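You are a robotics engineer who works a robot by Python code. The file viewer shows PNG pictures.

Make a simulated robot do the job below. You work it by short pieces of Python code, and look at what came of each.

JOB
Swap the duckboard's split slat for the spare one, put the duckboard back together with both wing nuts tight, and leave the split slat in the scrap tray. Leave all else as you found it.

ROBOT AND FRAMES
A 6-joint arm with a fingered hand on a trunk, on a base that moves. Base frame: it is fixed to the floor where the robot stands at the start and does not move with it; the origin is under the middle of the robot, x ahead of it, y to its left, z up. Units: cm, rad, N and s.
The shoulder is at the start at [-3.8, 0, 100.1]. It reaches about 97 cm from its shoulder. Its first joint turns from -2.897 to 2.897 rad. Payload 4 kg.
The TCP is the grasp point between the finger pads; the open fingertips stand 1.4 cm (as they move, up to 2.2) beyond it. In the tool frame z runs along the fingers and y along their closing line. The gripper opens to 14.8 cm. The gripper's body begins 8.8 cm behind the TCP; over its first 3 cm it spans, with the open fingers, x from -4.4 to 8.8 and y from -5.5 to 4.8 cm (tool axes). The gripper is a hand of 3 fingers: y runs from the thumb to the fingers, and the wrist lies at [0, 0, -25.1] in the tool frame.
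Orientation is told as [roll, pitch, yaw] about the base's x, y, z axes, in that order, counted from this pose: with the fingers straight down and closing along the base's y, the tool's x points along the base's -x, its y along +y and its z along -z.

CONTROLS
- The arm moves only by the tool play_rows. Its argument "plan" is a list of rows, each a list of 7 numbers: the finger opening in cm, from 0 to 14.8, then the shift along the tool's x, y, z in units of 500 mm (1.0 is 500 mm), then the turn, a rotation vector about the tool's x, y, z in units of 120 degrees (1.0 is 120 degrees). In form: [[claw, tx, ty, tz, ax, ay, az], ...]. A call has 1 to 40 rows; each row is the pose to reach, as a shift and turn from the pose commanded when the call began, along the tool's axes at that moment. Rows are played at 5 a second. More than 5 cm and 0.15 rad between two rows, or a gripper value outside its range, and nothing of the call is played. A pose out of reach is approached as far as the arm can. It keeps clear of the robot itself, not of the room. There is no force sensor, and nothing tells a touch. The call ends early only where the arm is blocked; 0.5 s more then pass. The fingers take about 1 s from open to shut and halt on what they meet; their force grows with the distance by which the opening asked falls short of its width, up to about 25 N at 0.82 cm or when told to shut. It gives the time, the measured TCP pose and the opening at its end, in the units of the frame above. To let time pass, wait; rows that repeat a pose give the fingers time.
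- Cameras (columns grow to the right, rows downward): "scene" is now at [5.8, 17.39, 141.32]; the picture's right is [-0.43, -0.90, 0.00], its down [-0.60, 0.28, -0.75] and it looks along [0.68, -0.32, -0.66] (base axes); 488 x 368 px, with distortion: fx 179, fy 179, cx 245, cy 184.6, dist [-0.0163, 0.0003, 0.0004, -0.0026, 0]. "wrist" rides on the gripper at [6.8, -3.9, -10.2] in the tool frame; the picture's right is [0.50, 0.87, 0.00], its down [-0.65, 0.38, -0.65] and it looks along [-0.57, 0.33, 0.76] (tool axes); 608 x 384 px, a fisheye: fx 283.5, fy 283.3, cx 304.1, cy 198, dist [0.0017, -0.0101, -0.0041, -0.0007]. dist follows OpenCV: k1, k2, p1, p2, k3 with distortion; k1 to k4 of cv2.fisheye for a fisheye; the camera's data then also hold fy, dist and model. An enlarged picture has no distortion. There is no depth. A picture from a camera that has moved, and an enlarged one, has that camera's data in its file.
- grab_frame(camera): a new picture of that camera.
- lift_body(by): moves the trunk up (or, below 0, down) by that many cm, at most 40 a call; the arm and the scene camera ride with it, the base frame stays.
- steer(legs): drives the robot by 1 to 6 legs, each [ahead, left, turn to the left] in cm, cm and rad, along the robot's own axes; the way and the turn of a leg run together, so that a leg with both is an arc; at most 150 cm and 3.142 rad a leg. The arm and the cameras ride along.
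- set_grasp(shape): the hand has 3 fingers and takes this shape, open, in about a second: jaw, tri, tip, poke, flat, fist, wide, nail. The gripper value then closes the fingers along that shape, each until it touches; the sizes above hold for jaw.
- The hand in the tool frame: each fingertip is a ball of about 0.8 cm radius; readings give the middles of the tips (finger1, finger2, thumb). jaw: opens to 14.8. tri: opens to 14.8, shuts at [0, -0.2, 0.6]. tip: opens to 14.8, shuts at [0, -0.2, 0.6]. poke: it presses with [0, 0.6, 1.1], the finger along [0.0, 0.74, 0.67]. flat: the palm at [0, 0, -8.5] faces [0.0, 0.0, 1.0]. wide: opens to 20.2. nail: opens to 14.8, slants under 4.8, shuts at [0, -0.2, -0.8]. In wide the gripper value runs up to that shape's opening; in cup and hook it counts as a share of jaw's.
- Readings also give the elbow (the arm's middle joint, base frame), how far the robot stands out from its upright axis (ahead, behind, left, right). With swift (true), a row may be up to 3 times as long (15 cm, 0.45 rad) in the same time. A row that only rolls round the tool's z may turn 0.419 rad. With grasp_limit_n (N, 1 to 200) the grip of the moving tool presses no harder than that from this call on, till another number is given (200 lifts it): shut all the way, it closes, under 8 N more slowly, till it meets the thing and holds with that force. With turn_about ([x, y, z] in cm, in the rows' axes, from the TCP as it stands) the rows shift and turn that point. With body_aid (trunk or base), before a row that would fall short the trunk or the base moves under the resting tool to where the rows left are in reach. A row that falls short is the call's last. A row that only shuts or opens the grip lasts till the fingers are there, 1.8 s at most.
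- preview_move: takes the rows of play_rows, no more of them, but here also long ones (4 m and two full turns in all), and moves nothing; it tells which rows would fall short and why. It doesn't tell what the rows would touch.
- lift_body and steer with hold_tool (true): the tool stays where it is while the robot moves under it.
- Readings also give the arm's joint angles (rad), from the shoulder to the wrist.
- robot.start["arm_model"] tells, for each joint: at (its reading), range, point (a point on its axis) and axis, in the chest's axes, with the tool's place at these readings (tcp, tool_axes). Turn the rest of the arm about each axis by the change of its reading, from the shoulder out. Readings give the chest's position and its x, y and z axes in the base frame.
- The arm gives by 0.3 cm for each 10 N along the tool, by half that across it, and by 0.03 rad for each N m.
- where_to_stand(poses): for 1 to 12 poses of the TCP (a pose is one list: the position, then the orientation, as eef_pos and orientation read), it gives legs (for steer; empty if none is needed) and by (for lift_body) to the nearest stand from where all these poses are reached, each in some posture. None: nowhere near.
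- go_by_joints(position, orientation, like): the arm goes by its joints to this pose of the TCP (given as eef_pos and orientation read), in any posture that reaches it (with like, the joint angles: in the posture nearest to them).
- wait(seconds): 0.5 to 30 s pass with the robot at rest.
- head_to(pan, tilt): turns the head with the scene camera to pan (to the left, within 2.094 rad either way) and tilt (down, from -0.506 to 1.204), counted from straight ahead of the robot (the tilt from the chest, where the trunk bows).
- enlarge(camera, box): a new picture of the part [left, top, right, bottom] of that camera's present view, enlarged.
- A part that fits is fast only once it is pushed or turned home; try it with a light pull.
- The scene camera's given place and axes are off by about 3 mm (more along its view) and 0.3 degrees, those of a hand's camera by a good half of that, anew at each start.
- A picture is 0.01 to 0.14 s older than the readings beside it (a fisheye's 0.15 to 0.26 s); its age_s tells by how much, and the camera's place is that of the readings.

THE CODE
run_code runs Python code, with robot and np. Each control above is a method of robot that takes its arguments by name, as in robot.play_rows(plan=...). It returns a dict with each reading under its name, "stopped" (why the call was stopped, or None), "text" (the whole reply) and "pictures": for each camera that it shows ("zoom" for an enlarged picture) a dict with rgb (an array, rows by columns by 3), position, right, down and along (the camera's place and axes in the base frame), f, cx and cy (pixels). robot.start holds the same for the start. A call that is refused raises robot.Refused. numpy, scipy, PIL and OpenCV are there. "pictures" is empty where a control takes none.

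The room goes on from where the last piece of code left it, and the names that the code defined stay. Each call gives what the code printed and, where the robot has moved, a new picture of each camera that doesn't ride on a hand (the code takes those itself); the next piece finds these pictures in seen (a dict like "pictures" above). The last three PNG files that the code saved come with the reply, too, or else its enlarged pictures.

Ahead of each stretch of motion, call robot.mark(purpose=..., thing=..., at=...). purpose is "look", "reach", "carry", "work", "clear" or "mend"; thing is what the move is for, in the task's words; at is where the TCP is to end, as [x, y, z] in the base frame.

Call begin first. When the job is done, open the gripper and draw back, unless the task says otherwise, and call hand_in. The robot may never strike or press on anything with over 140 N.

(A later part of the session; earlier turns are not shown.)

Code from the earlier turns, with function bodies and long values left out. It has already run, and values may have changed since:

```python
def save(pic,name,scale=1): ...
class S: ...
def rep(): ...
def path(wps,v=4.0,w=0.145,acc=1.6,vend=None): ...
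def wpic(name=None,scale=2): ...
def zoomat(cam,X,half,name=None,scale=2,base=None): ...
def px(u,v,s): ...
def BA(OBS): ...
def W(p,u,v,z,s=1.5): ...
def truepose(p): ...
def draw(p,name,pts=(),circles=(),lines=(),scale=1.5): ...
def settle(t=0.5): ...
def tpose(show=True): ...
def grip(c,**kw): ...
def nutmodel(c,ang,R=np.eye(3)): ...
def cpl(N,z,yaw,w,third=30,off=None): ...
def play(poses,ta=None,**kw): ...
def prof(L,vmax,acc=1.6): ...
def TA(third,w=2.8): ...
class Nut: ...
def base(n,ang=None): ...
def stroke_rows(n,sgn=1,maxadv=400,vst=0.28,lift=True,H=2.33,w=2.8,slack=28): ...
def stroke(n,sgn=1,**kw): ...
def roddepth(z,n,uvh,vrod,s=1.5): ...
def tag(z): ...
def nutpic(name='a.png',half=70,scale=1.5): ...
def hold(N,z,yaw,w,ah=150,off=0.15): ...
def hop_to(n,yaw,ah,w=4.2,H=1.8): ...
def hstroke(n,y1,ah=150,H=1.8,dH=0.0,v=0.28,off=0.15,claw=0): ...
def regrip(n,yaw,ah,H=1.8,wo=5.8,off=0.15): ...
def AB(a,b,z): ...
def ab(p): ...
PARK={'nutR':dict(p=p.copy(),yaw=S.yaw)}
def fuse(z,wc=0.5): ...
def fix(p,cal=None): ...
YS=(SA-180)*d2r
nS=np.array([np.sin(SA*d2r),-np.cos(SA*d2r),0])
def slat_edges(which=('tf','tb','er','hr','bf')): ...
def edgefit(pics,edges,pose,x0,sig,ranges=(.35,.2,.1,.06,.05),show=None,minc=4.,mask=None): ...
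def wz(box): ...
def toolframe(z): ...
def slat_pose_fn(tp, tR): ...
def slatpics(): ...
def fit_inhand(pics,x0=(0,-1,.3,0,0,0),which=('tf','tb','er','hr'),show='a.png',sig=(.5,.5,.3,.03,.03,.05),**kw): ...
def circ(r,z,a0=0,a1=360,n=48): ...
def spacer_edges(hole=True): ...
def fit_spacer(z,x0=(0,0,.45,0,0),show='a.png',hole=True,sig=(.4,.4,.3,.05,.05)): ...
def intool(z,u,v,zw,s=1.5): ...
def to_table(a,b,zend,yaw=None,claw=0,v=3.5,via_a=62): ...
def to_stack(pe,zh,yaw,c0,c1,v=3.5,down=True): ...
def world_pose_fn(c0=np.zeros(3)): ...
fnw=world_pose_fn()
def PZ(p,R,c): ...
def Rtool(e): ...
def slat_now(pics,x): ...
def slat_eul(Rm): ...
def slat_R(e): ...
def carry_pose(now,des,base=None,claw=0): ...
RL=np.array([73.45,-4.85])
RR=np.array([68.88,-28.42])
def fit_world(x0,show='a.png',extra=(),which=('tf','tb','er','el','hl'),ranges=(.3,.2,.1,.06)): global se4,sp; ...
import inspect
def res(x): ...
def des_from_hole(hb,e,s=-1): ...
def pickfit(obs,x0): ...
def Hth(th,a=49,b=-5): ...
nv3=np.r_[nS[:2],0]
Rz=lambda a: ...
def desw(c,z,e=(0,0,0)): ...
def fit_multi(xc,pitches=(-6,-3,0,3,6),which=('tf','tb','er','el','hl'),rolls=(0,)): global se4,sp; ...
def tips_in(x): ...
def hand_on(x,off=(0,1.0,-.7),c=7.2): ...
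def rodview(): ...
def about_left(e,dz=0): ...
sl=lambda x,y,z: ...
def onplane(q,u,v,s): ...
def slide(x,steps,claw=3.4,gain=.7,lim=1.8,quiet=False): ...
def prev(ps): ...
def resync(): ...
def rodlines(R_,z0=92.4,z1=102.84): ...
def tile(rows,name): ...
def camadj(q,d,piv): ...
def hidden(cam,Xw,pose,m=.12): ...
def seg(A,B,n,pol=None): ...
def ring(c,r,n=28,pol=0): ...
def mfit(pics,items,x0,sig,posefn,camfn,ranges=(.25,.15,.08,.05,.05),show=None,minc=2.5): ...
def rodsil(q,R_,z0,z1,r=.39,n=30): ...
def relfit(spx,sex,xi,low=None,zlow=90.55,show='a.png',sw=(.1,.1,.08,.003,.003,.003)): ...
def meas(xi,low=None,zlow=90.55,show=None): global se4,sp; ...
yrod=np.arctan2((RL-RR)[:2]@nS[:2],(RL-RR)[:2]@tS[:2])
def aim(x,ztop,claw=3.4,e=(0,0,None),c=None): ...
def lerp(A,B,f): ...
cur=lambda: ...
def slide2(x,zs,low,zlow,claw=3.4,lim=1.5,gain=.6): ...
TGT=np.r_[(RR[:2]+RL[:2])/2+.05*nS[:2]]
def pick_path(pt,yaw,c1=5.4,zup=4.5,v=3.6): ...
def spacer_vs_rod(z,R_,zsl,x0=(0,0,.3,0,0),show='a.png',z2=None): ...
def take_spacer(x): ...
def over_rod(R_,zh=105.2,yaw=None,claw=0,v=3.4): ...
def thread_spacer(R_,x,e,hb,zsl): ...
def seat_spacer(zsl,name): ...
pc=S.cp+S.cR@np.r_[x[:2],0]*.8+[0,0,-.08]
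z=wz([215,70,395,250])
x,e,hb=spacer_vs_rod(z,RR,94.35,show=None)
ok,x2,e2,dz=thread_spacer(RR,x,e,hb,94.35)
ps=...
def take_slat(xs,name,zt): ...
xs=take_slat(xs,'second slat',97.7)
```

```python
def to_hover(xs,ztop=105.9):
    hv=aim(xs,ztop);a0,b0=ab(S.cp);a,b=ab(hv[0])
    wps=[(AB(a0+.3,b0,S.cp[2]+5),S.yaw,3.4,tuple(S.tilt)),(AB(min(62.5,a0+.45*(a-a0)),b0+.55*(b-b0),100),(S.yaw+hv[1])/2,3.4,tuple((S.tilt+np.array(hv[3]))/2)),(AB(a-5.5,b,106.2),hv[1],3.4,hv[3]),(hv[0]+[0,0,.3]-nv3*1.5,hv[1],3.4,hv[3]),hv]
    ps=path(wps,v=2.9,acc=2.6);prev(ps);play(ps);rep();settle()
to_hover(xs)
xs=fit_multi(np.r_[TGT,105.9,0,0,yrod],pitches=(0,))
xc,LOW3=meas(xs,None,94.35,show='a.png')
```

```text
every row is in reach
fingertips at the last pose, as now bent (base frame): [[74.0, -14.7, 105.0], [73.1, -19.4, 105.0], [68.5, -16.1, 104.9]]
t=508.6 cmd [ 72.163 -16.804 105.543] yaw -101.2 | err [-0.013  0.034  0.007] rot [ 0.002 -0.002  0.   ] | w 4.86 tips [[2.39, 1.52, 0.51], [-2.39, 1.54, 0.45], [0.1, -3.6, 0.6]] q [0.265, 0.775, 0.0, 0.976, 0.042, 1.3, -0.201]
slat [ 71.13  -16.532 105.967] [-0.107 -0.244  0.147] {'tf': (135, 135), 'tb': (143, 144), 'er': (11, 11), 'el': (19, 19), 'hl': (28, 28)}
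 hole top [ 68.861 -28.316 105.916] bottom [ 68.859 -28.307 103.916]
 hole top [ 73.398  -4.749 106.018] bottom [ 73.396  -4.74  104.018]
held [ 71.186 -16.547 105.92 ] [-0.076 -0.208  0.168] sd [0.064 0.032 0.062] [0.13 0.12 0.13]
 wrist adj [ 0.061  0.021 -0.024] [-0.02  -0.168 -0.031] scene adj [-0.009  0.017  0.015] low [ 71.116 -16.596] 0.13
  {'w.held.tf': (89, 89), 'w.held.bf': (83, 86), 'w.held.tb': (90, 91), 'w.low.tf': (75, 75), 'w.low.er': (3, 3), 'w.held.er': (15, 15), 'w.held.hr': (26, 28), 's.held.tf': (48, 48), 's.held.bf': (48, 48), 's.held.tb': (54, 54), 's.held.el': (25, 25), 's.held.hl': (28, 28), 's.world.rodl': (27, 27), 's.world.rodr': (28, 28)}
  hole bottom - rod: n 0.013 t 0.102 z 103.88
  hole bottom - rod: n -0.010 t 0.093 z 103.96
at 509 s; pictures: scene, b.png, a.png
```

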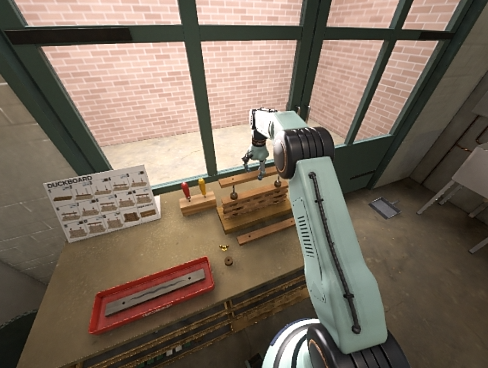

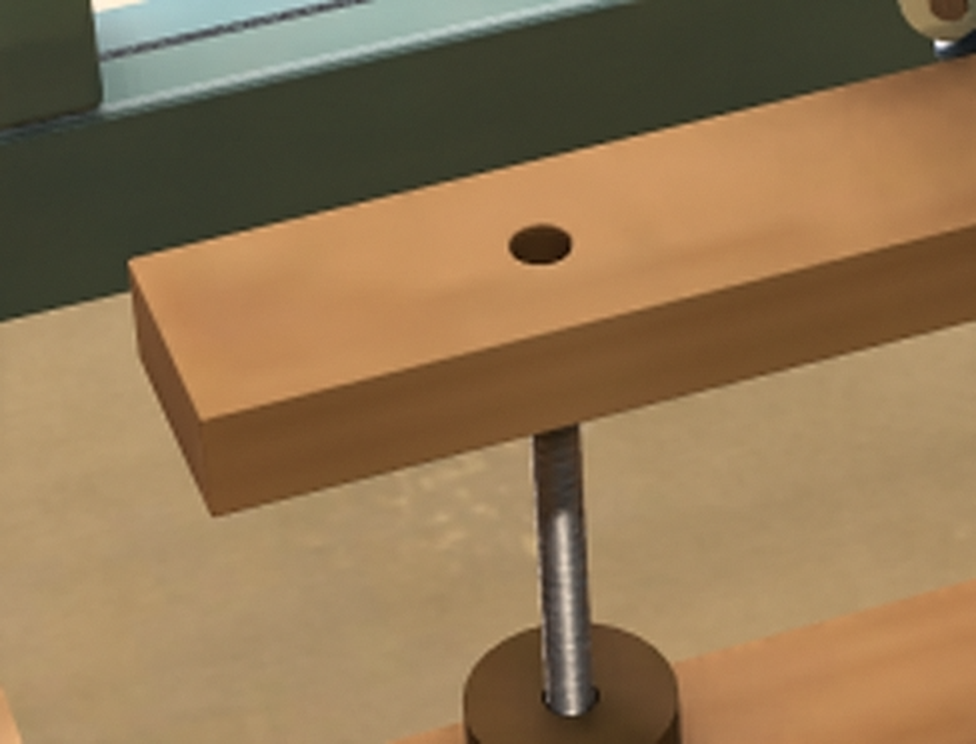

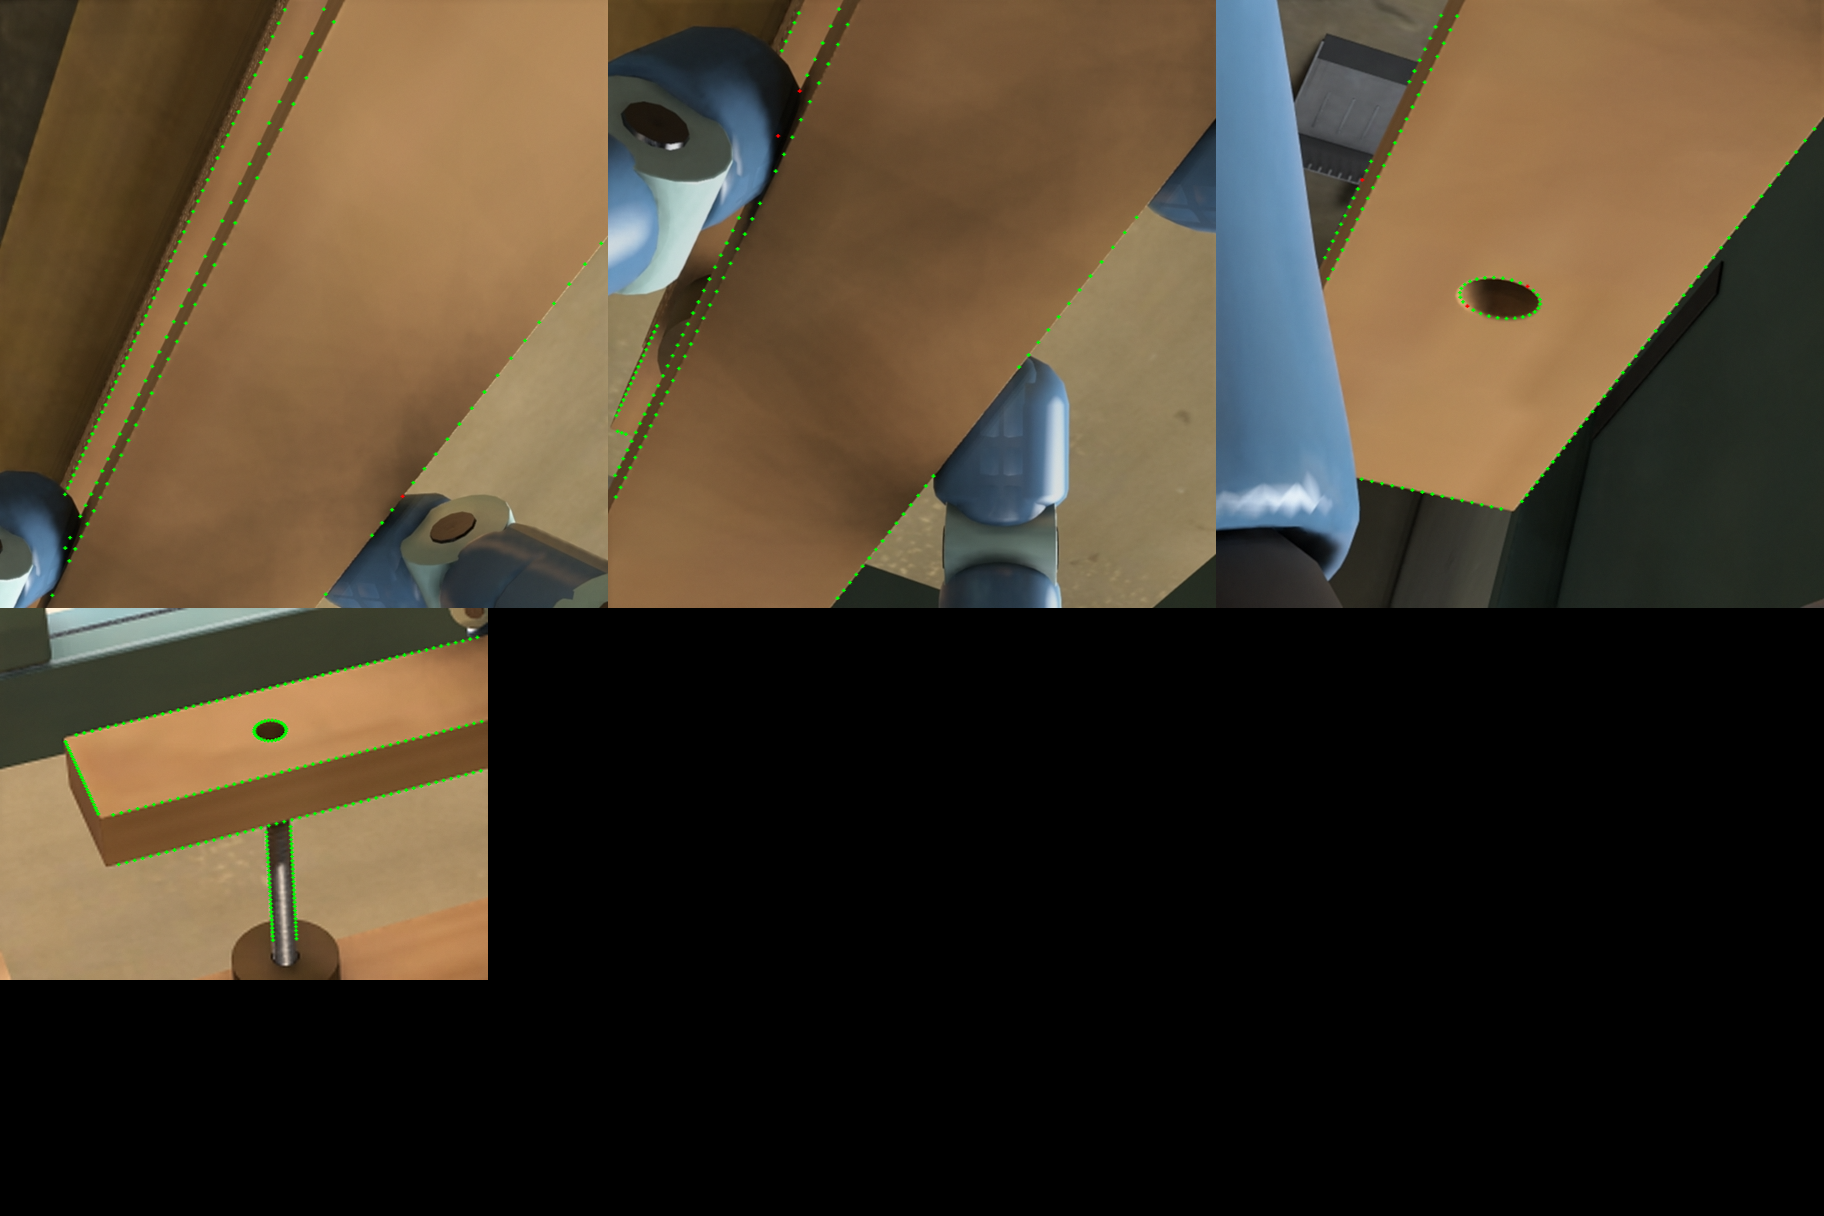

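```python
LOW3=np.r_[71.14,-16.61,94.35,0,0,np.radians(.15)]
def onto_tips(xc,low,zlow):
    g=aim(xc,104.4,c=TGT-.02*nS[:2]);A=cur();z0=A[0][2];z1=g[0][2]
    play([(np.r_[(A[0][:2]+g[0][:2])/2,z0-.2],(A[1]+g[1])/2,3.4,tuple((np.array(A[3])+g[3])/2)),(np.r_[g[0][:2],z1+.95],g[1],3.4,g[3]),(np.r_[g[0][:2],z1+.6],g[1],3.4,g[3]),(np.r_[g[0][:2],z1+.27],g[1],3.4,g[3]),g]);rep();settle()
    return meas(np.r_[TGT,104.4,0,0,yrod],low,zlow)[0]
xc=onto_tips(xc,LOW3,94.35)
```

```text
t=510.4 cmd [ 72.171 -16.9   104.024] yaw -101.3 | err [-0.091  0.16  -0.114] rot [-0.004  0.003  0.002] | w 4.86 tips [[2.39, 1.52, 0.51], [-2.39, 1.54, 0.45], [0.1, -3.6, 0.6]] q [0.262, 0.789, 0.0, 0.997, 0.033, 1.265, -0.197]
held [ 71.237 -16.649 104.312] [-0.207  0.213  0.192] sd [0.03 0.02 0.07] [0.12 0.11 0.06]
 wrist adj [ 0.087  0.017 -0.025] [-0.052 -0.101 -0.045] scene adj [0.003 0.015 0.003] low [ 71.137 -16.609] 0.15
  {'w.held.tf': (89, 89), 'w.held.bf': (82, 86), 'w.held.tb': (89, 91), 'w.low.tf': (69, 71), 'w.held.er': (15, 15), 'w.held.hr': (26, 28), 's.held.tf': (48, 48), 's.held.bf': (48, 48), 's.held.tb': (54, 54), 's.held.el': (25, 25), 's.held.hl': (28, 28), 's.world.rodl': (15, 17), 's.world.rodr': (18, 19)}
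  hole bottom - rod: n 0.073 t -0.003 z 102.36
  hole bottom - rod: n 0.060 t -0.012 z 102.27
at 511 s; pictures: scene, b.png
```

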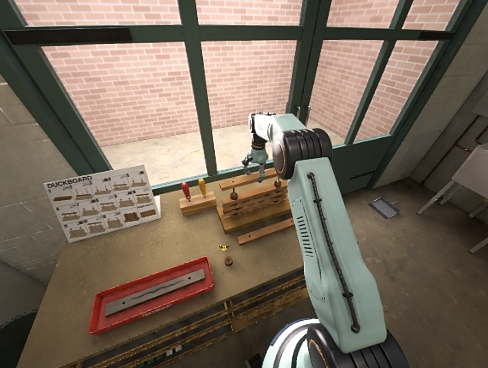

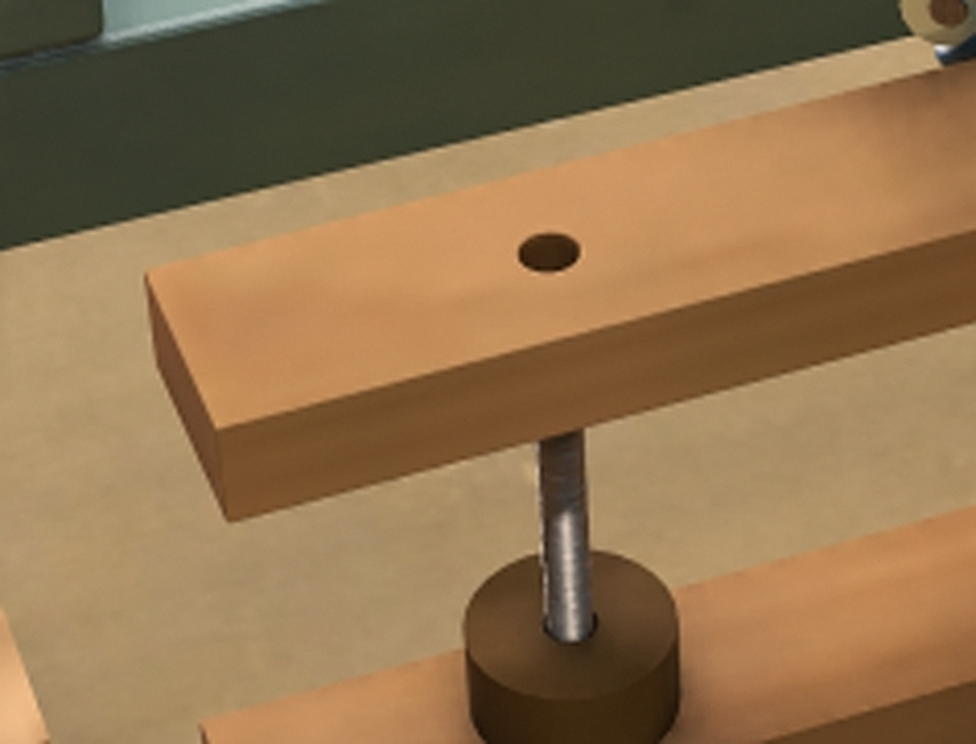

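```python
xc=slide2(xc,(102.8,100.6,98.1),LOW3,94.35)
pw=wpic('d.png')
```

```text
t=512.7 cmd [ 72.16  -16.895 102.512] yaw -101.3 | err [-0.09   0.055 -0.072] rot [-0.004  0.003  0.002] | w 4.86 tips [[2.39, 1.52, 0.51], [-2.39, 1.54, 0.45], [0.1, -3.6, 0.6]] q [0.262, 0.799, 0.0, 1.019, 0.033, 1.232, -0.199]
held [ 71.25  -16.816 102.705] [4.358 0.24  0.208] sd [0.033 0.025 0.071] [0.19 0.13 0.06]
 wrist adj [0.174 0.24  0.022] [ 0.085  0.22  -0.044] scene adj [ 0.     0.02  -0.039] low [ 71.142 -16.611] 0.15
  {'w.held.tf': (92, 92), 'w.held.bf': (112, 112), 'w.held.tb': (90, 90), 'w.low.tf': (70, 72), 'w.held.er': (4, 8), 'w.held.hr': (17, 22), 's.held.tf': (0, 46), 's.held.bf': (48, 48), 's.held.tb': (2, 45), 's.held.el': (25, 25), 's.held.hl': (26, 28), 's.world.rodl': (5, 9), 's.world.rodr': (6, 10)}
  hole bottom - rod: n 0.272 t -0.167 z 100.76
  hole bottom - rod: n 0.266 t -0.176 z 100.66
HALT
at 513 s; pictures: scene, b.png, d.png
```

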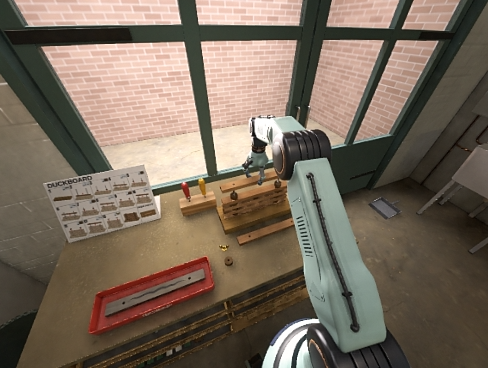

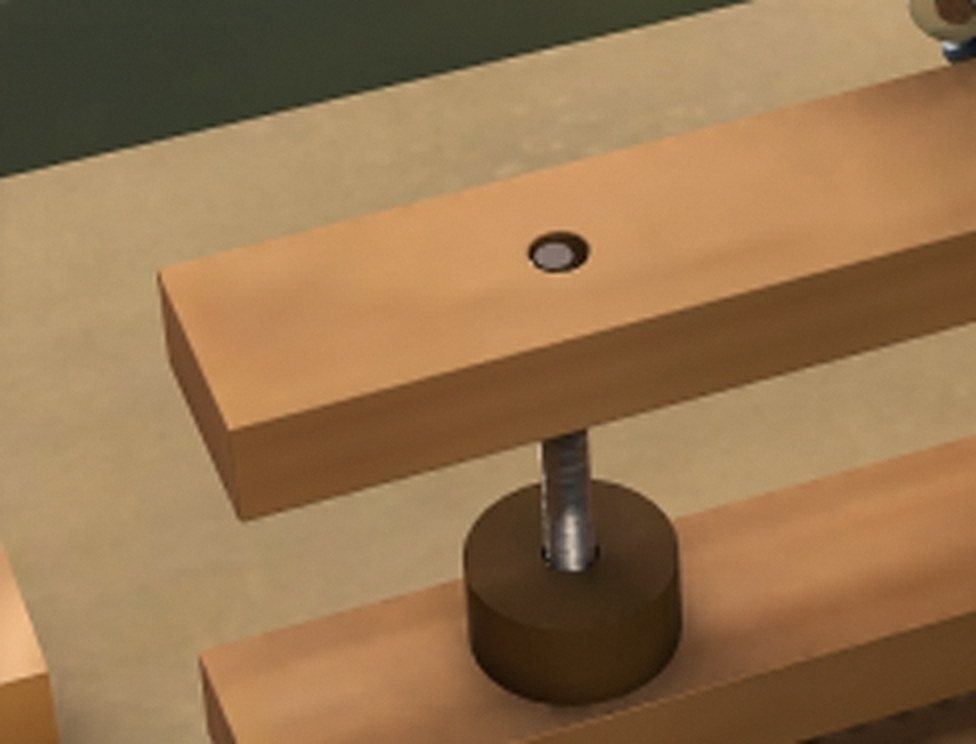

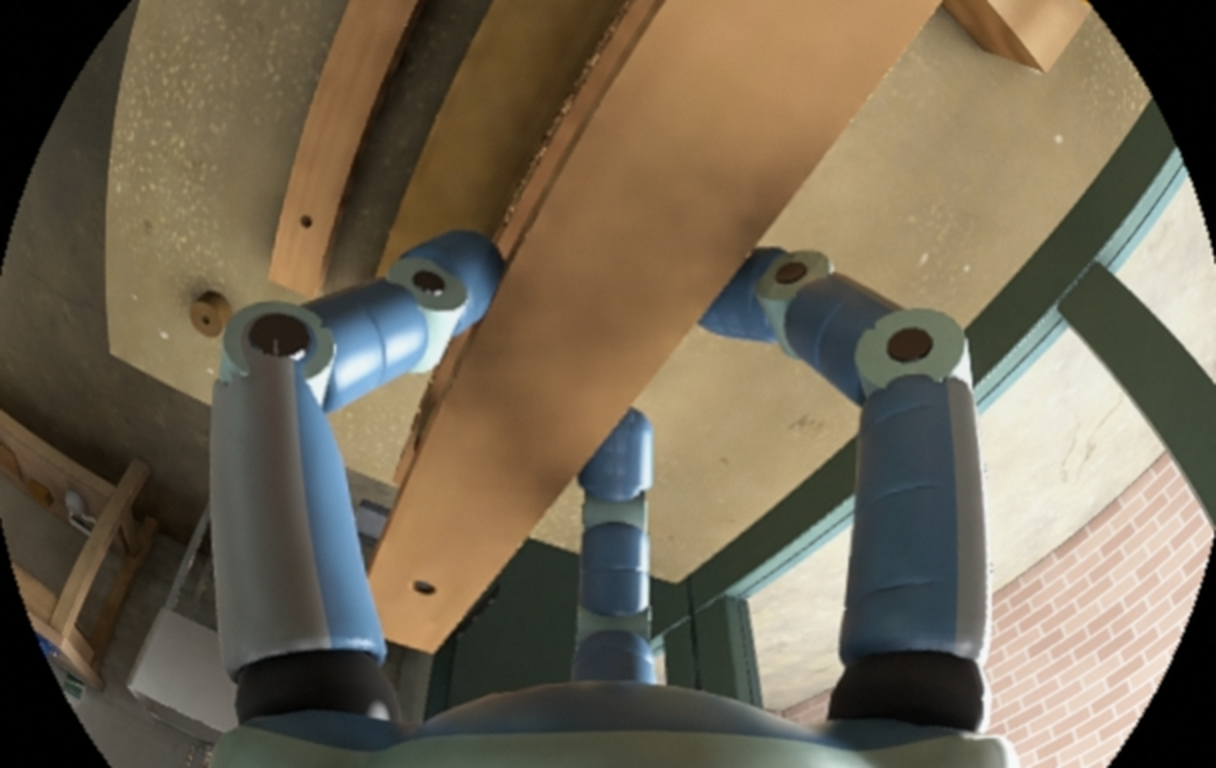

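```python
src=inspect.getsource(relfit).replace("for k in('tf','bf','tb','er','hr')]","for k in WK]").replace("posefn,camfn,show=show)","posefn,camfn,show=show,ranges=RG)")
exec(src);WK=('tf','tb','er','hr');RG=(.18,.12,.07,.05,.05)
xc,_=meas(np.r_[TGT,102.8,0,0,yrod],LOW3,94.35)
if abs(np.degrees(xc[3]))<2 and abs(np.degrees(xc[4]))<1.2: xc=slide2(xc,(100.6,98.1),LOW3,94.35)
pw=wpic('d.png')
```

```text
held [ 71.201 -16.728 102.848] [-0.043  0.23   0.197] sd [0.034 0.023 0.071] [0.16 0.12 0.06]
 wrist adj [ 0.09   0.02  -0.034] [-0.015 -0.021 -0.047] scene adj [-0.008 -0.003  0.003] low [ 71.138 -16.609] 0.15
  {'w.held.tf': (89, 89), 'w.held.tb': (90, 91), 'w.low.tf': (69, 69), 'w.held.er': (15, 15), 'w.held.hr': (25, 28), 's.held.tf': (47, 47), 's.held.bf': (46, 47), 's.held.tb': (54, 54), 's.held.el': (25, 25), 's.held.hl': (28, 28), 's.world.rodl': (5, 9), 's.world.rodr': (8, 10)}
  hole bottom - rod: n 0.056 t -0.088 z 100.90
  hole bottom - rod: n 0.045 t -0.097 z 100.80
t=514.4 cmd [ 72.169 -16.843 100.264] yaw -101.3 | err [-0.059  0.123 -0.034] rot [-0.004  0.003  0.002] | w 4.86 tips [[2.39, 1.52, 0.51], [-2.39, 1.54, 0.45], [0.1, -3.6, 0.6]] q [0.26, 0.817, 0.0, 1.051, 0.035, 1.182, -0.197]
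held [ 71.168 -16.596 100.595] [-0.12   0.232  0.19 ] sd [0.031 0.021 0.048] [0.17 0.1  0.06]
 wrist adj [0.073 0.048 0.016] [-0.079 -0.005 -0.035] scene adj [-0.011  0.004  0.017] low [ 71.143 -16.603] 0.16
  {'w.held.tf': (89, 89), 'w.held.tb': (90, 90), 'w.low.tf': (77, 79), 'w.held.er': (15, 15), 'w.held.hr': (19, 24), 'w.low.er': (1, 1), 's.held.tf': (50, 50), 's.held.bf': (50, 50), 's.held.tb': (54, 56), 's.held.el': (25, 25), 's.held.hl': (20, 20), 's.world.rodl': (9, 9), 's.world.rodr': (9, 9)}
  hole bottom - rod: n -0.001 t 0.035 z 98.64
  hole bottom - rod: n -0.015 t 0.026 z 98.55
t=516.4 cmd [ 72.198 -16.87   97.769] yaw -101.3 | err [-0.118  0.03  -0.009] rot [-0.004  0.003  0.002] | w 4.86 tips [[2.39, 1.52, 0.51], [-2.39, 1.54, 0.45], [0.1, -3.6, 0.6]] q [0.26, 0.846, 0.0, 1.068, 0.035, 1.136, -0.201]
held [ 71.241 -16.688  98.088] [0.067 0.093 0.228] sd [0.03  0.019 0.072] [0.18 0.12 0.07]
 wrist adj [ 0.098  0.041 -0.034] [-0.033 -0.018 -0.15 ] scene adj [ 0.005 -0.     0.008] low [ 71.138 -16.609] 0.14
  {'w.held.tf': (89, 89), 'w.held.tb': (92, 92), 'w.low.tf': (37, 40), 'w.held.er': (11, 14), 'w.held.hr': (16, 26), 's.held.tf': (50, 50), 's.held.bf': (50, 50), 's.held.tb': (52, 55), 's.held.el': (25, 25), 's.held.hl': (18, 22), 's.world.rodl': (23, 23), 's.world.rodr': (21, 23)}
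  hole bottom - rod: n 0.086 t -0.036 z 96.11
  hole bottom - rod: n 0.088 t -0.045 z 96.07
at 516 s; pictures: scene, b.png, d.png
```

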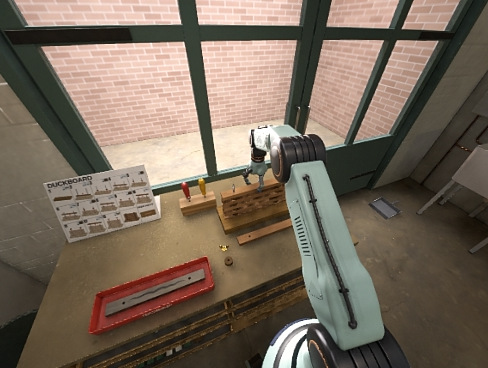

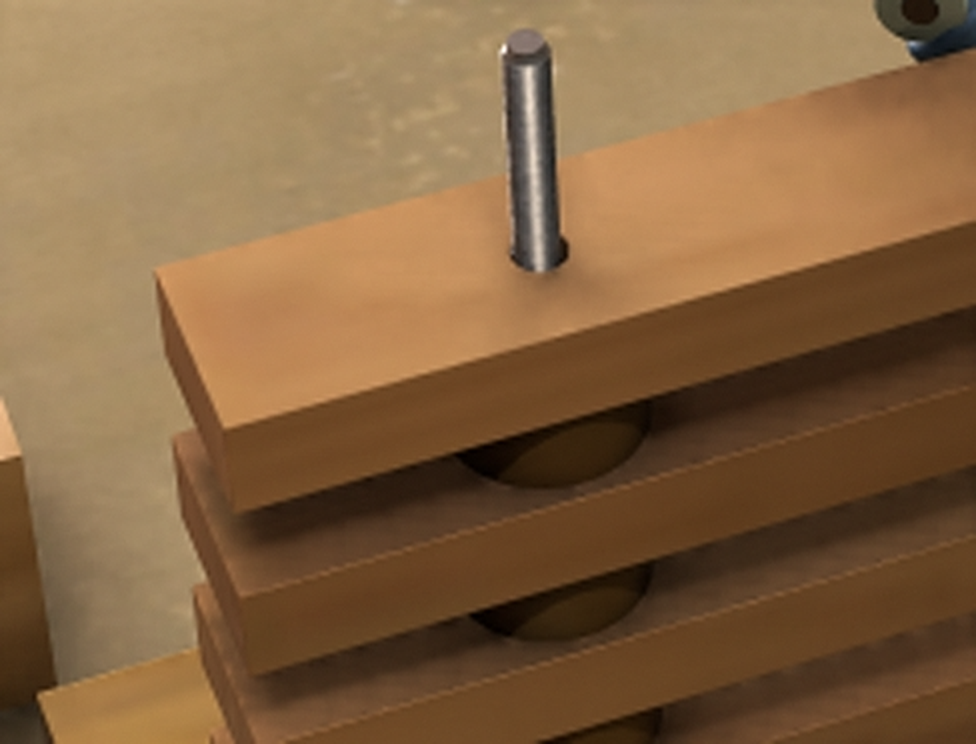

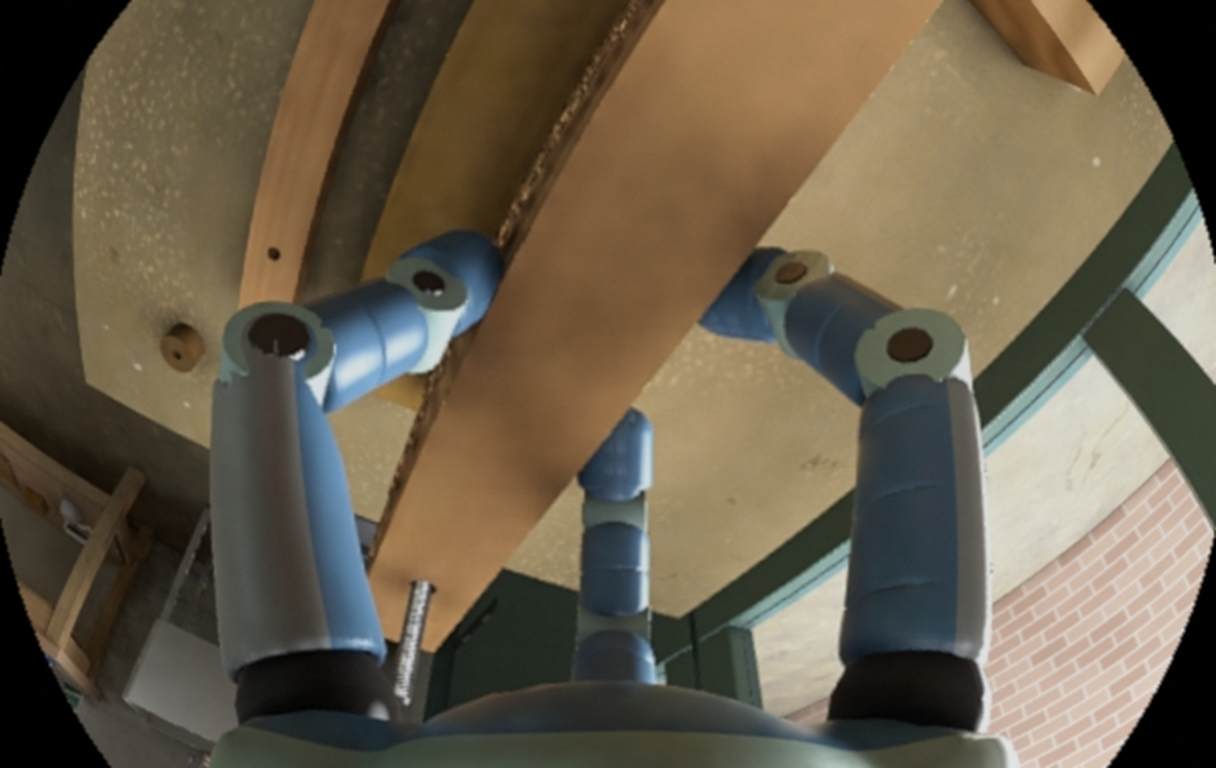

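```python
robot.mark(purpose='clear',thing='second slat',at=[72.2,-16.9,102.5])
play([(S.cp,S.yaw,6.8,tuple(S.tilt))]);rep()
def fetch_spacer(key,name,R_,zsl,zup):
    pt=np.r_[PARK[key]['hb'][:2],79.53]
    robot.mark(purpose='reach',thing=name,at=[float(v) for v in pt.round(1)])
    ps=pick_path(pt,YS,zup=zup);prev(ps)
    play(ps,grasp_limit_n=4);rep();settle()
    z=wz([215,70,395,250]);x,hb=fit_spacer(z,x0=(0,0,.3,0,0))
    if np.hypot(*x[:2])>.45: print('spacer is off, stop');return None
    pc=S.cp+S.cR@np.r_[x[:2],0]*.8+[0,0,np.clip(x[2]-.28,-.1,.05)]
    play([(pc,S.yaw,4.6),(pc,S.yaw,4.6)],grasp_limit_n=4);grip(0,grasp_limit_n=4);settle(.6);rep()
    robot.mark(purpose='carry',thing=name,at=[float(R_[0]),float(R_[1]),zsl+1.6])
    play(over_rod(R_));rep();settle()
    z=wz([215,70,395,250]);save(z,'c.png',1.2);return spacer_vs_rod(z,R_,zsl,show=None)
x,e,hb=fetch_spacer('sp1L','upper left spacer',RL,98.13,4.5)
```

```text
t=517.7 cmd [ 72.198 -16.87   97.769] yaw -101.3 | err [-0.118  0.02  -0.019] rot [-0.004  0.003  0.002] | w 6.89 tips [[3.51, 2.09, 0.67], [-3.72, 2.16, 0.59], [-0.03, -4.23, 0.64]] q [0.26, 0.846, 0.0, 1.066, 0.035, 1.136, -0.199]
every row is in reach
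fingertips at the last pose, as now bent (base frame): [[56.7, 13.0, 78.9], [55.3, 5.8, 78.9], [49.8, 10.7, 78.9]]
t=521.2 cmd [54.059  9.871 79.53 ] yaw -100.8 | err [-0.159  0.159  0.03 ] rot [0.002 0.001 0.001] | w 5.27 tips [[2.96, 1.69, 0.59], [-2.97, 1.79, 0.54], [-0.05, -3.48, 0.56]] q [-0.185, 0.749, 0.0, 2.049, -0.072, 0.246, 0.319]
spacer in hand [-0.092  0.107  0.29 ] deg [-0.073  0.259] sd [0.005 0.004 0.009] [0.15  0.131] {'top': (72, 72), 'bot': (26, 26), 'h': (23, 24)} bottom [54.004  9.775 77.973] in tool [-0.1    0.104  1.51 ]
t=523.9 cmd [54.129  9.783 79.54 ] yaw -100.8 | err [-0.019  0.097 -0.05 ] rot [ 0.002 -0.     0.001] | w 3.16 tips [[1.92, 1.22, 0.65], [-1.99, 1.21, 0.67], [0.01, -2.32, 0.64]] q [-0.183, 0.749, 0.0, 2.049, -0.072, 0.244, 0.316]
t=524.5 cmd [54.129  9.783 79.54 ] yaw -100.8 | err [-0.019  0.097 -0.04 ] rot [ 0.002 -0.     0.001] | w 3.12 tips [[1.92, 1.22, 0.65], [-1.99, 1.21, 0.67], [0.01, -2.32, 0.64]] q [-0.183, 0.749, 0.0, 2.047, -0.07, 0.246, 0.314]
t=527.8 cmd [ 73.45  -4.85 105.2 ] yaw -100.8 | err [-0.15  0.08  0.02] rot [0.002 0.001 0.001] | w 3.1 tips [[1.92, 1.22, 0.65], [-1.99, 1.21, 0.67], [0.01, -2.32, 0.64]] q [0.072, 0.696, 0.0, 1.129, 0.01, 1.216, -0.009]
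in hand [-0.034  0.125  0.297] [0.19  0.241] rod seen at [-0.085 -0.139] slat off [-0.035  0.084  0.053] {'w.sp.top': (58, 60), 'w.sp.h': (22, 24), 'w.sp.bot': (19, 21), 'w.rod.l': (25, 25), 'w.rod.r': (26, 26), 'w.low.h': (16, 16), 'w.low.tf': (18, 19), 'w.low.tb': (17, 22)}
 hole bottom - rod [0.132 0.032] z 103.72
at 528 s; pictures: scene, a.png, c.png
```

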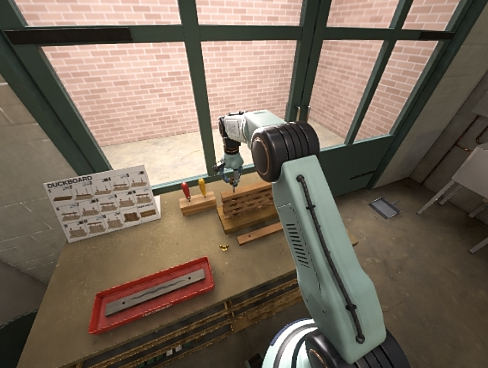

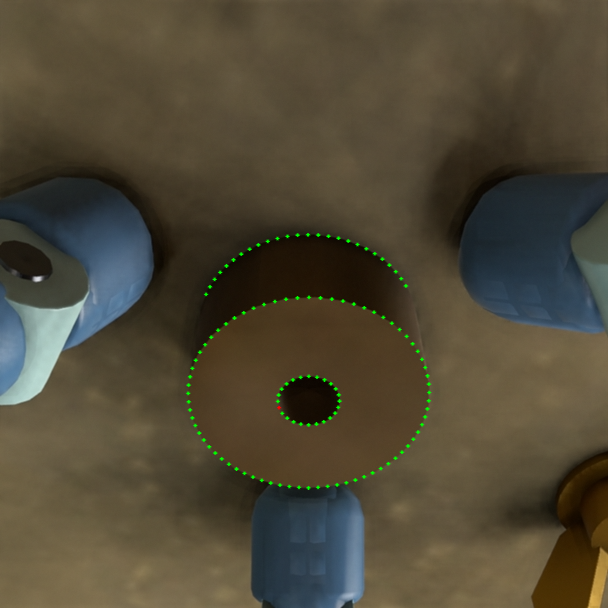

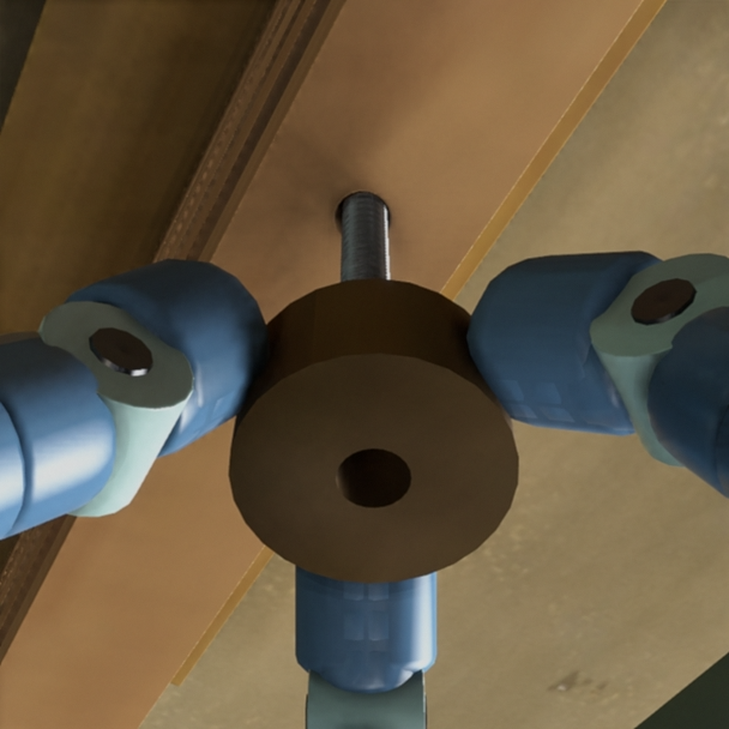

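```python
ok,x2,e2,dz=thread_spacer(RL,x,e,hb,98.13)
if ok:
    seat_spacer(98.12,'upper left spacer')
    x,e,hb=fetch_spacer('sp1R','upper right spacer',RR,98.13,105.2-S.cp[2])
    za=zoomat('scene',AB(73.1,-2.8,95),44,'d.png',scale=2)
```

```text
t=529.6 cmd [ 73.308  -4.852 103.778] yaw -100.8 | err [ 0.012  0.042 -0.028] rot [ 0.002 -0.     0.001] | w 3.1 tips [[1.92, 1.22, 0.65], [-1.99, 1.21, 0.67], [0.01, -2.32, 0.64]] q [0.072, 0.703, 0.0, 1.155, 0.01, 1.18, -0.009]
in hand [-0.032  0.123  0.301] [0.126 0.124] rod seen at [-0.119 -0.006] slat off [-0.01   0.037  0.089] {'w.sp.top': (58, 60), 'w.sp.h': (22, 24), 'w.sp.bot': (19, 21), 'w.rod.l': (11, 11), 'w.rod.r': (9, 10), 'w.low.h': (15, 16), 'w.low.tf': (18, 18), 'w.low.tb': (16, 25)}
 hole bottom - rod [ 0.06  -0.024] z 102.32
on the rod
t=531.5 cmd [73.308 -4.852 99.7  ] yaw -100.8 | err [-0.198  0.092 -0.04 ] rot [ 0.002 -0.     0.001] | w 3.13 tips [[1.92, 1.22, 0.65], [-2.07, 1.12, 0.6], [0.01, -2.32, 0.64]] q [0.072, 0.745, 0.0, 1.203, 0.01, 1.093, -0.01]
t=532.9 cmd [73.308 -4.852 99.7  ] yaw -100.8 | err [-0.198  0.072 -0.05 ] rot [ 0.002 -0.     0.001] | w 5.38 tips [[2.97, 1.77, 0.54], [-3.01, 1.73, 0.65], [-0.01, -3.47, 0.61]] q [0.072, 0.745, 0.0, 1.203, 0.01, 1.093, -0.01]
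spacer in hand [-0.027  0.116  0.324] deg [-0.151  0.167] sd [0.005 0.004 0.01 ] [0.155 0.139] {'top': (68, 71), 'bot': (26, 26)} bottom [73.421 -4.941 98.223] in tool [-0.032  0.111  1.476]
every row is in reach
fingertips at the last pose, as now bent (base frame): [[46.7, -36.5, 78.9], [45.5, -42.4, 78.9], [40.9, -38.5, 78.9]]
t=537.3 cmd [ 44.438 -39.112  79.53 ] yaw -100.8 | err [-0.208  0.002 -0.07 ] rot [ 0.002 -0.     0.001] | w 5.38 tips [[3.01, 1.75, 0.6], [-3.01, 1.73, 0.65], [-0.01, -3.47, 0.61]] q [0.819, 0.969, 0.0, 1.506, 0.134, 0.602, -0.862]
spacer in hand [-0.079  0.111  0.291] deg [-0.2    0.202] sd [0.005 0.004 0.009] [0.159 0.13 ] {'top': (70, 70), 'bot': (25, 26), 'h': (22, 24)} bottom [ 44.479 -39.229  78.046] in tool [-0.085  0.104  1.509]
t=539.8 cmd [ 44.513 -39.19   79.541] yaw -100.8 | err [-0.013 -0.06   0.089] rot [ 0.002 -0.     0.001] | w 3.02 tips [[2.05, 1.21, 0.57], [-2.02, 1.28, 0.59], [0.02, -2.26, 0.63]] q [0.819, 0.97, 0.0, 1.501, 0.133, 0.606, -0.862]
t=540.4 cmd [ 44.513 -39.19   79.541] yaw -100.8 | err [-0.003 -0.06   0.089] rot [ 0.002 -0.     0.001] | w 3.02 tips [[2.05, 1.21, 0.57], [-2.06, 1.12, 0.64], [0.02, -2.26, 0.63]] q [0.819, 0.97, 0.0, 1.501, 0.133, 0.606, -0.86]
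t=543.8 cmd [ 68.88 -28.42 105.2 ] yaw -100.8 | err [ 0.03  0.   -0.15] rot [0.002 0.001 0.001] | w 3.02 tips [[2.05, 1.21, 0.57], [-2.06, 1.12, 0.64], [0.02, -2.26, 0.63]] q [0.443, 0.876, 0.0, 0.803, 0.045, 1.372, -0.384]
in hand [0.006 0.098 0.278] [0.223 0.351] rod seen at [-0.033 -0.182] slat off [-0.008  0.076  0.106] {'w.sp.top': (58, 60), 'w.sp.h': (20, 24), 'w.sp.bot': (20, 20), 'w.rod.l': (22, 22), 'w.rod.r': (23, 23), 'w.low.h': (16, 16), 'w.low.tf': (20, 22), 'w.low.tb': (21, 21)}
 hole bottom - rod [0.115 0.13 ] z 103.77
at 544 s; pictures: scene, a.png, c.png, d.png
```

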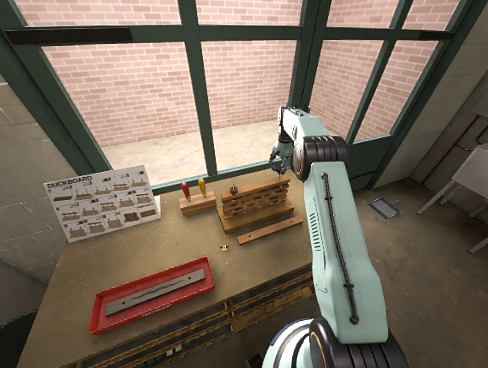

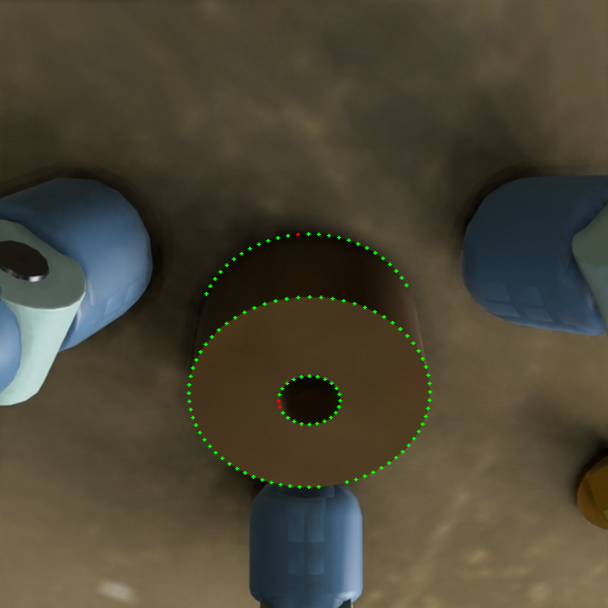

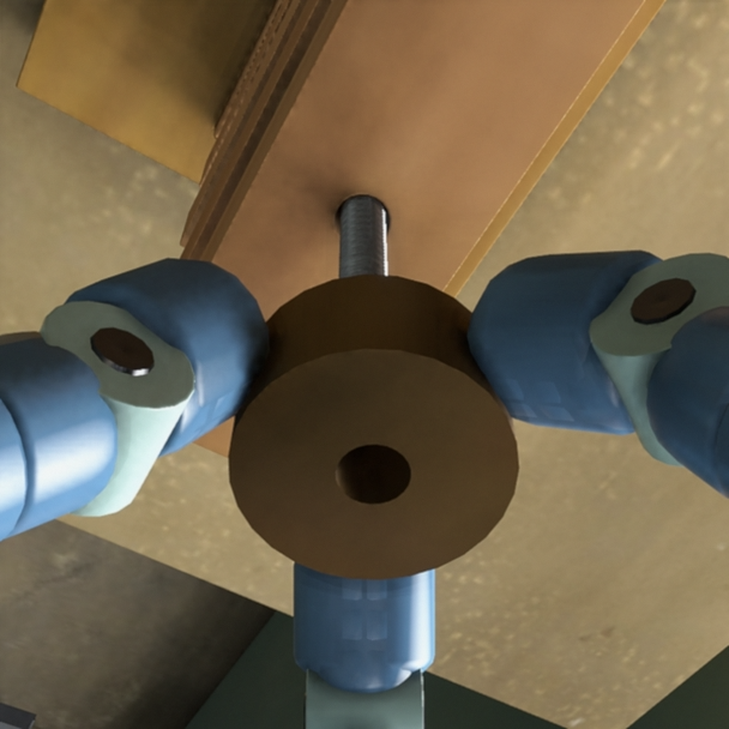

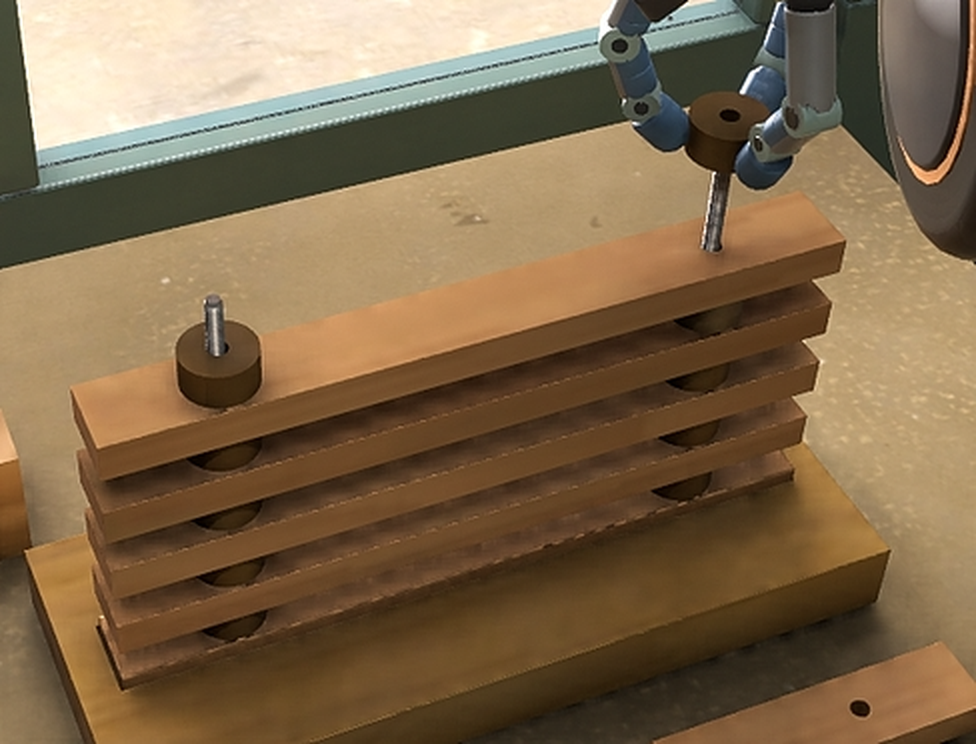

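```python
ok,x2,e2,dz=thread_spacer(RR,x,e*[1,.75],hb,98.13)
if ok:
    seat_spacer(98.12,'upper right spacer')
    xg=np.r_[56.47,-16.31,80,0,0,np.radians(.3)]
    g=hand_on(xg,(0,.97,-.45))
    robot.mark(purpose='reach',thing='top slat',at=[float(v) for v in g[0].round(1)])
    a0,b0=ab(S.cp);a,b=ab(g[0])
    wps=[(np.r_[S.cp[:2],105.0],YS,5.3),(AB(66,b0+.3*(b-b0),105.3),YS,6),(AB(60,b-1,96),g[1],7),(g[0]+[0,0,4],g[1],7.0),(g[0],g[1],7.0)]
    ps=path(wps,v=3.5,acc=2.0);prev(ps)
    play(ps,grasp_limit_n=8);rep();settle()
    xs=fit_multi(xg,pitches=(0,));tips_in(xs)
    za=zoomat('scene',AB(73.1,-2.8,93),44,'d.png',scale=2)
```

```text
t=545.5 cmd [ 68.755 -28.487 103.731] yaw -100.8 | err [ 0.065  0.187 -0.141] rot [ 0.002 -0.     0.001] | w 3.02 tips [[2.05, 1.21, 0.57], [-2.06, 1.12, 0.64], [0.02, -2.26, 0.63]] q [0.443, 0.88, 0.0, 0.84, 0.047, 1.332, -0.387]
in hand [0.007 0.097 0.28 ] [0.23  0.324] rod seen at [-0.091 -0.16 ] slat off [ 0.008  0.002 -0.048] {'w.sp.top': (58, 60), 'w.sp.h': (20, 24), 'w.sp.bot': (19, 20), 'w.rod.l': (4, 4), 'w.rod.r': (3, 3), 'w.low.h': (16, 16), 'w.low.tf': (17, 18), 'w.low.tb': (15, 21)}
 hole bottom - rod [0.045 0.032] z 102.15
on the rod
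t=547.6 cmd [ 68.755 -28.487  99.7  ] yaw -100.8 | err [-0.115  0.067 -0.05 ] rot [ 0.002 -0.     0.001] | w 3.01 tips [[1.92, 1.14, 0.51], [-1.84, 1.11, 0.53], [-0.04, -2.21, 0.46]] q [0.442, 0.906, 0.0, 0.906, 0.049, 1.239, -0.391]
t=549.4 cmd [ 68.755 -28.487  99.7  ] yaw -100.8 | err [-0.115  0.057 -0.03 ] rot [ 0.001 -0.004 -0.001] | w 5.46 tips [[2.93, 1.72, 0.6], [-3.02, 1.75, 0.65], [-0.06, -3.38, 0.57]] q [0.442, 0.904, 0.0, 0.908, 0.047, 1.236, -0.391]
spacer in hand [0.115 0.056 0.312] deg [-0.484  0.122] sd [0.005 0.004 0.009] [0.173 0.139] {'top': (69, 72), 'bot': (23, 24)} bottom [ 68.768 -28.381  98.228] in tool [0.111 0.041 1.488]
every row is in reach
fingertips at the last pose, as now bent (base frame): [[59.6, -13.9, 78.9], [58.4, -19.7, 78.9], [54.0, -15.8, 78.9]]
t=553.1 cmd [ 57.422 -16.496  79.55 ] yaw -101.0 | err [-0.012  0.076  0.09 ] rot [ 0.     0.    -0.002] | w 6.97 tips [[3.63, 2.07, 0.55], [-3.7, 2.14, 0.55], [0.04, -4.3, 0.6]] q [0.346, 0.859, 0.0, 1.721, 0.075, 0.469, -0.34]
slat [ 56.618 -16.275  79.991] [-0.811  0.056  0.295] {'tf': (154, 154), 'tb': (158, 160), 'er': (12, 14), 'el': (19, 19), 'hl': (28, 28)}
 hole top [ 54.319 -28.052  80.002] bottom [ 54.29  -28.049  78.003]
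 hole top [58.917 -4.497 79.979] bottom [58.889 -4.493 77.979]
slat in tool [ 0.197 -0.872 -0.367] tips in slat [[3.44, 2.95, -0.88], [-3.89, 3.03, -0.88], [-0.16, -3.41, -1.01]]
at 554 s; pictures: scene, c.png, b.png, d.png
```

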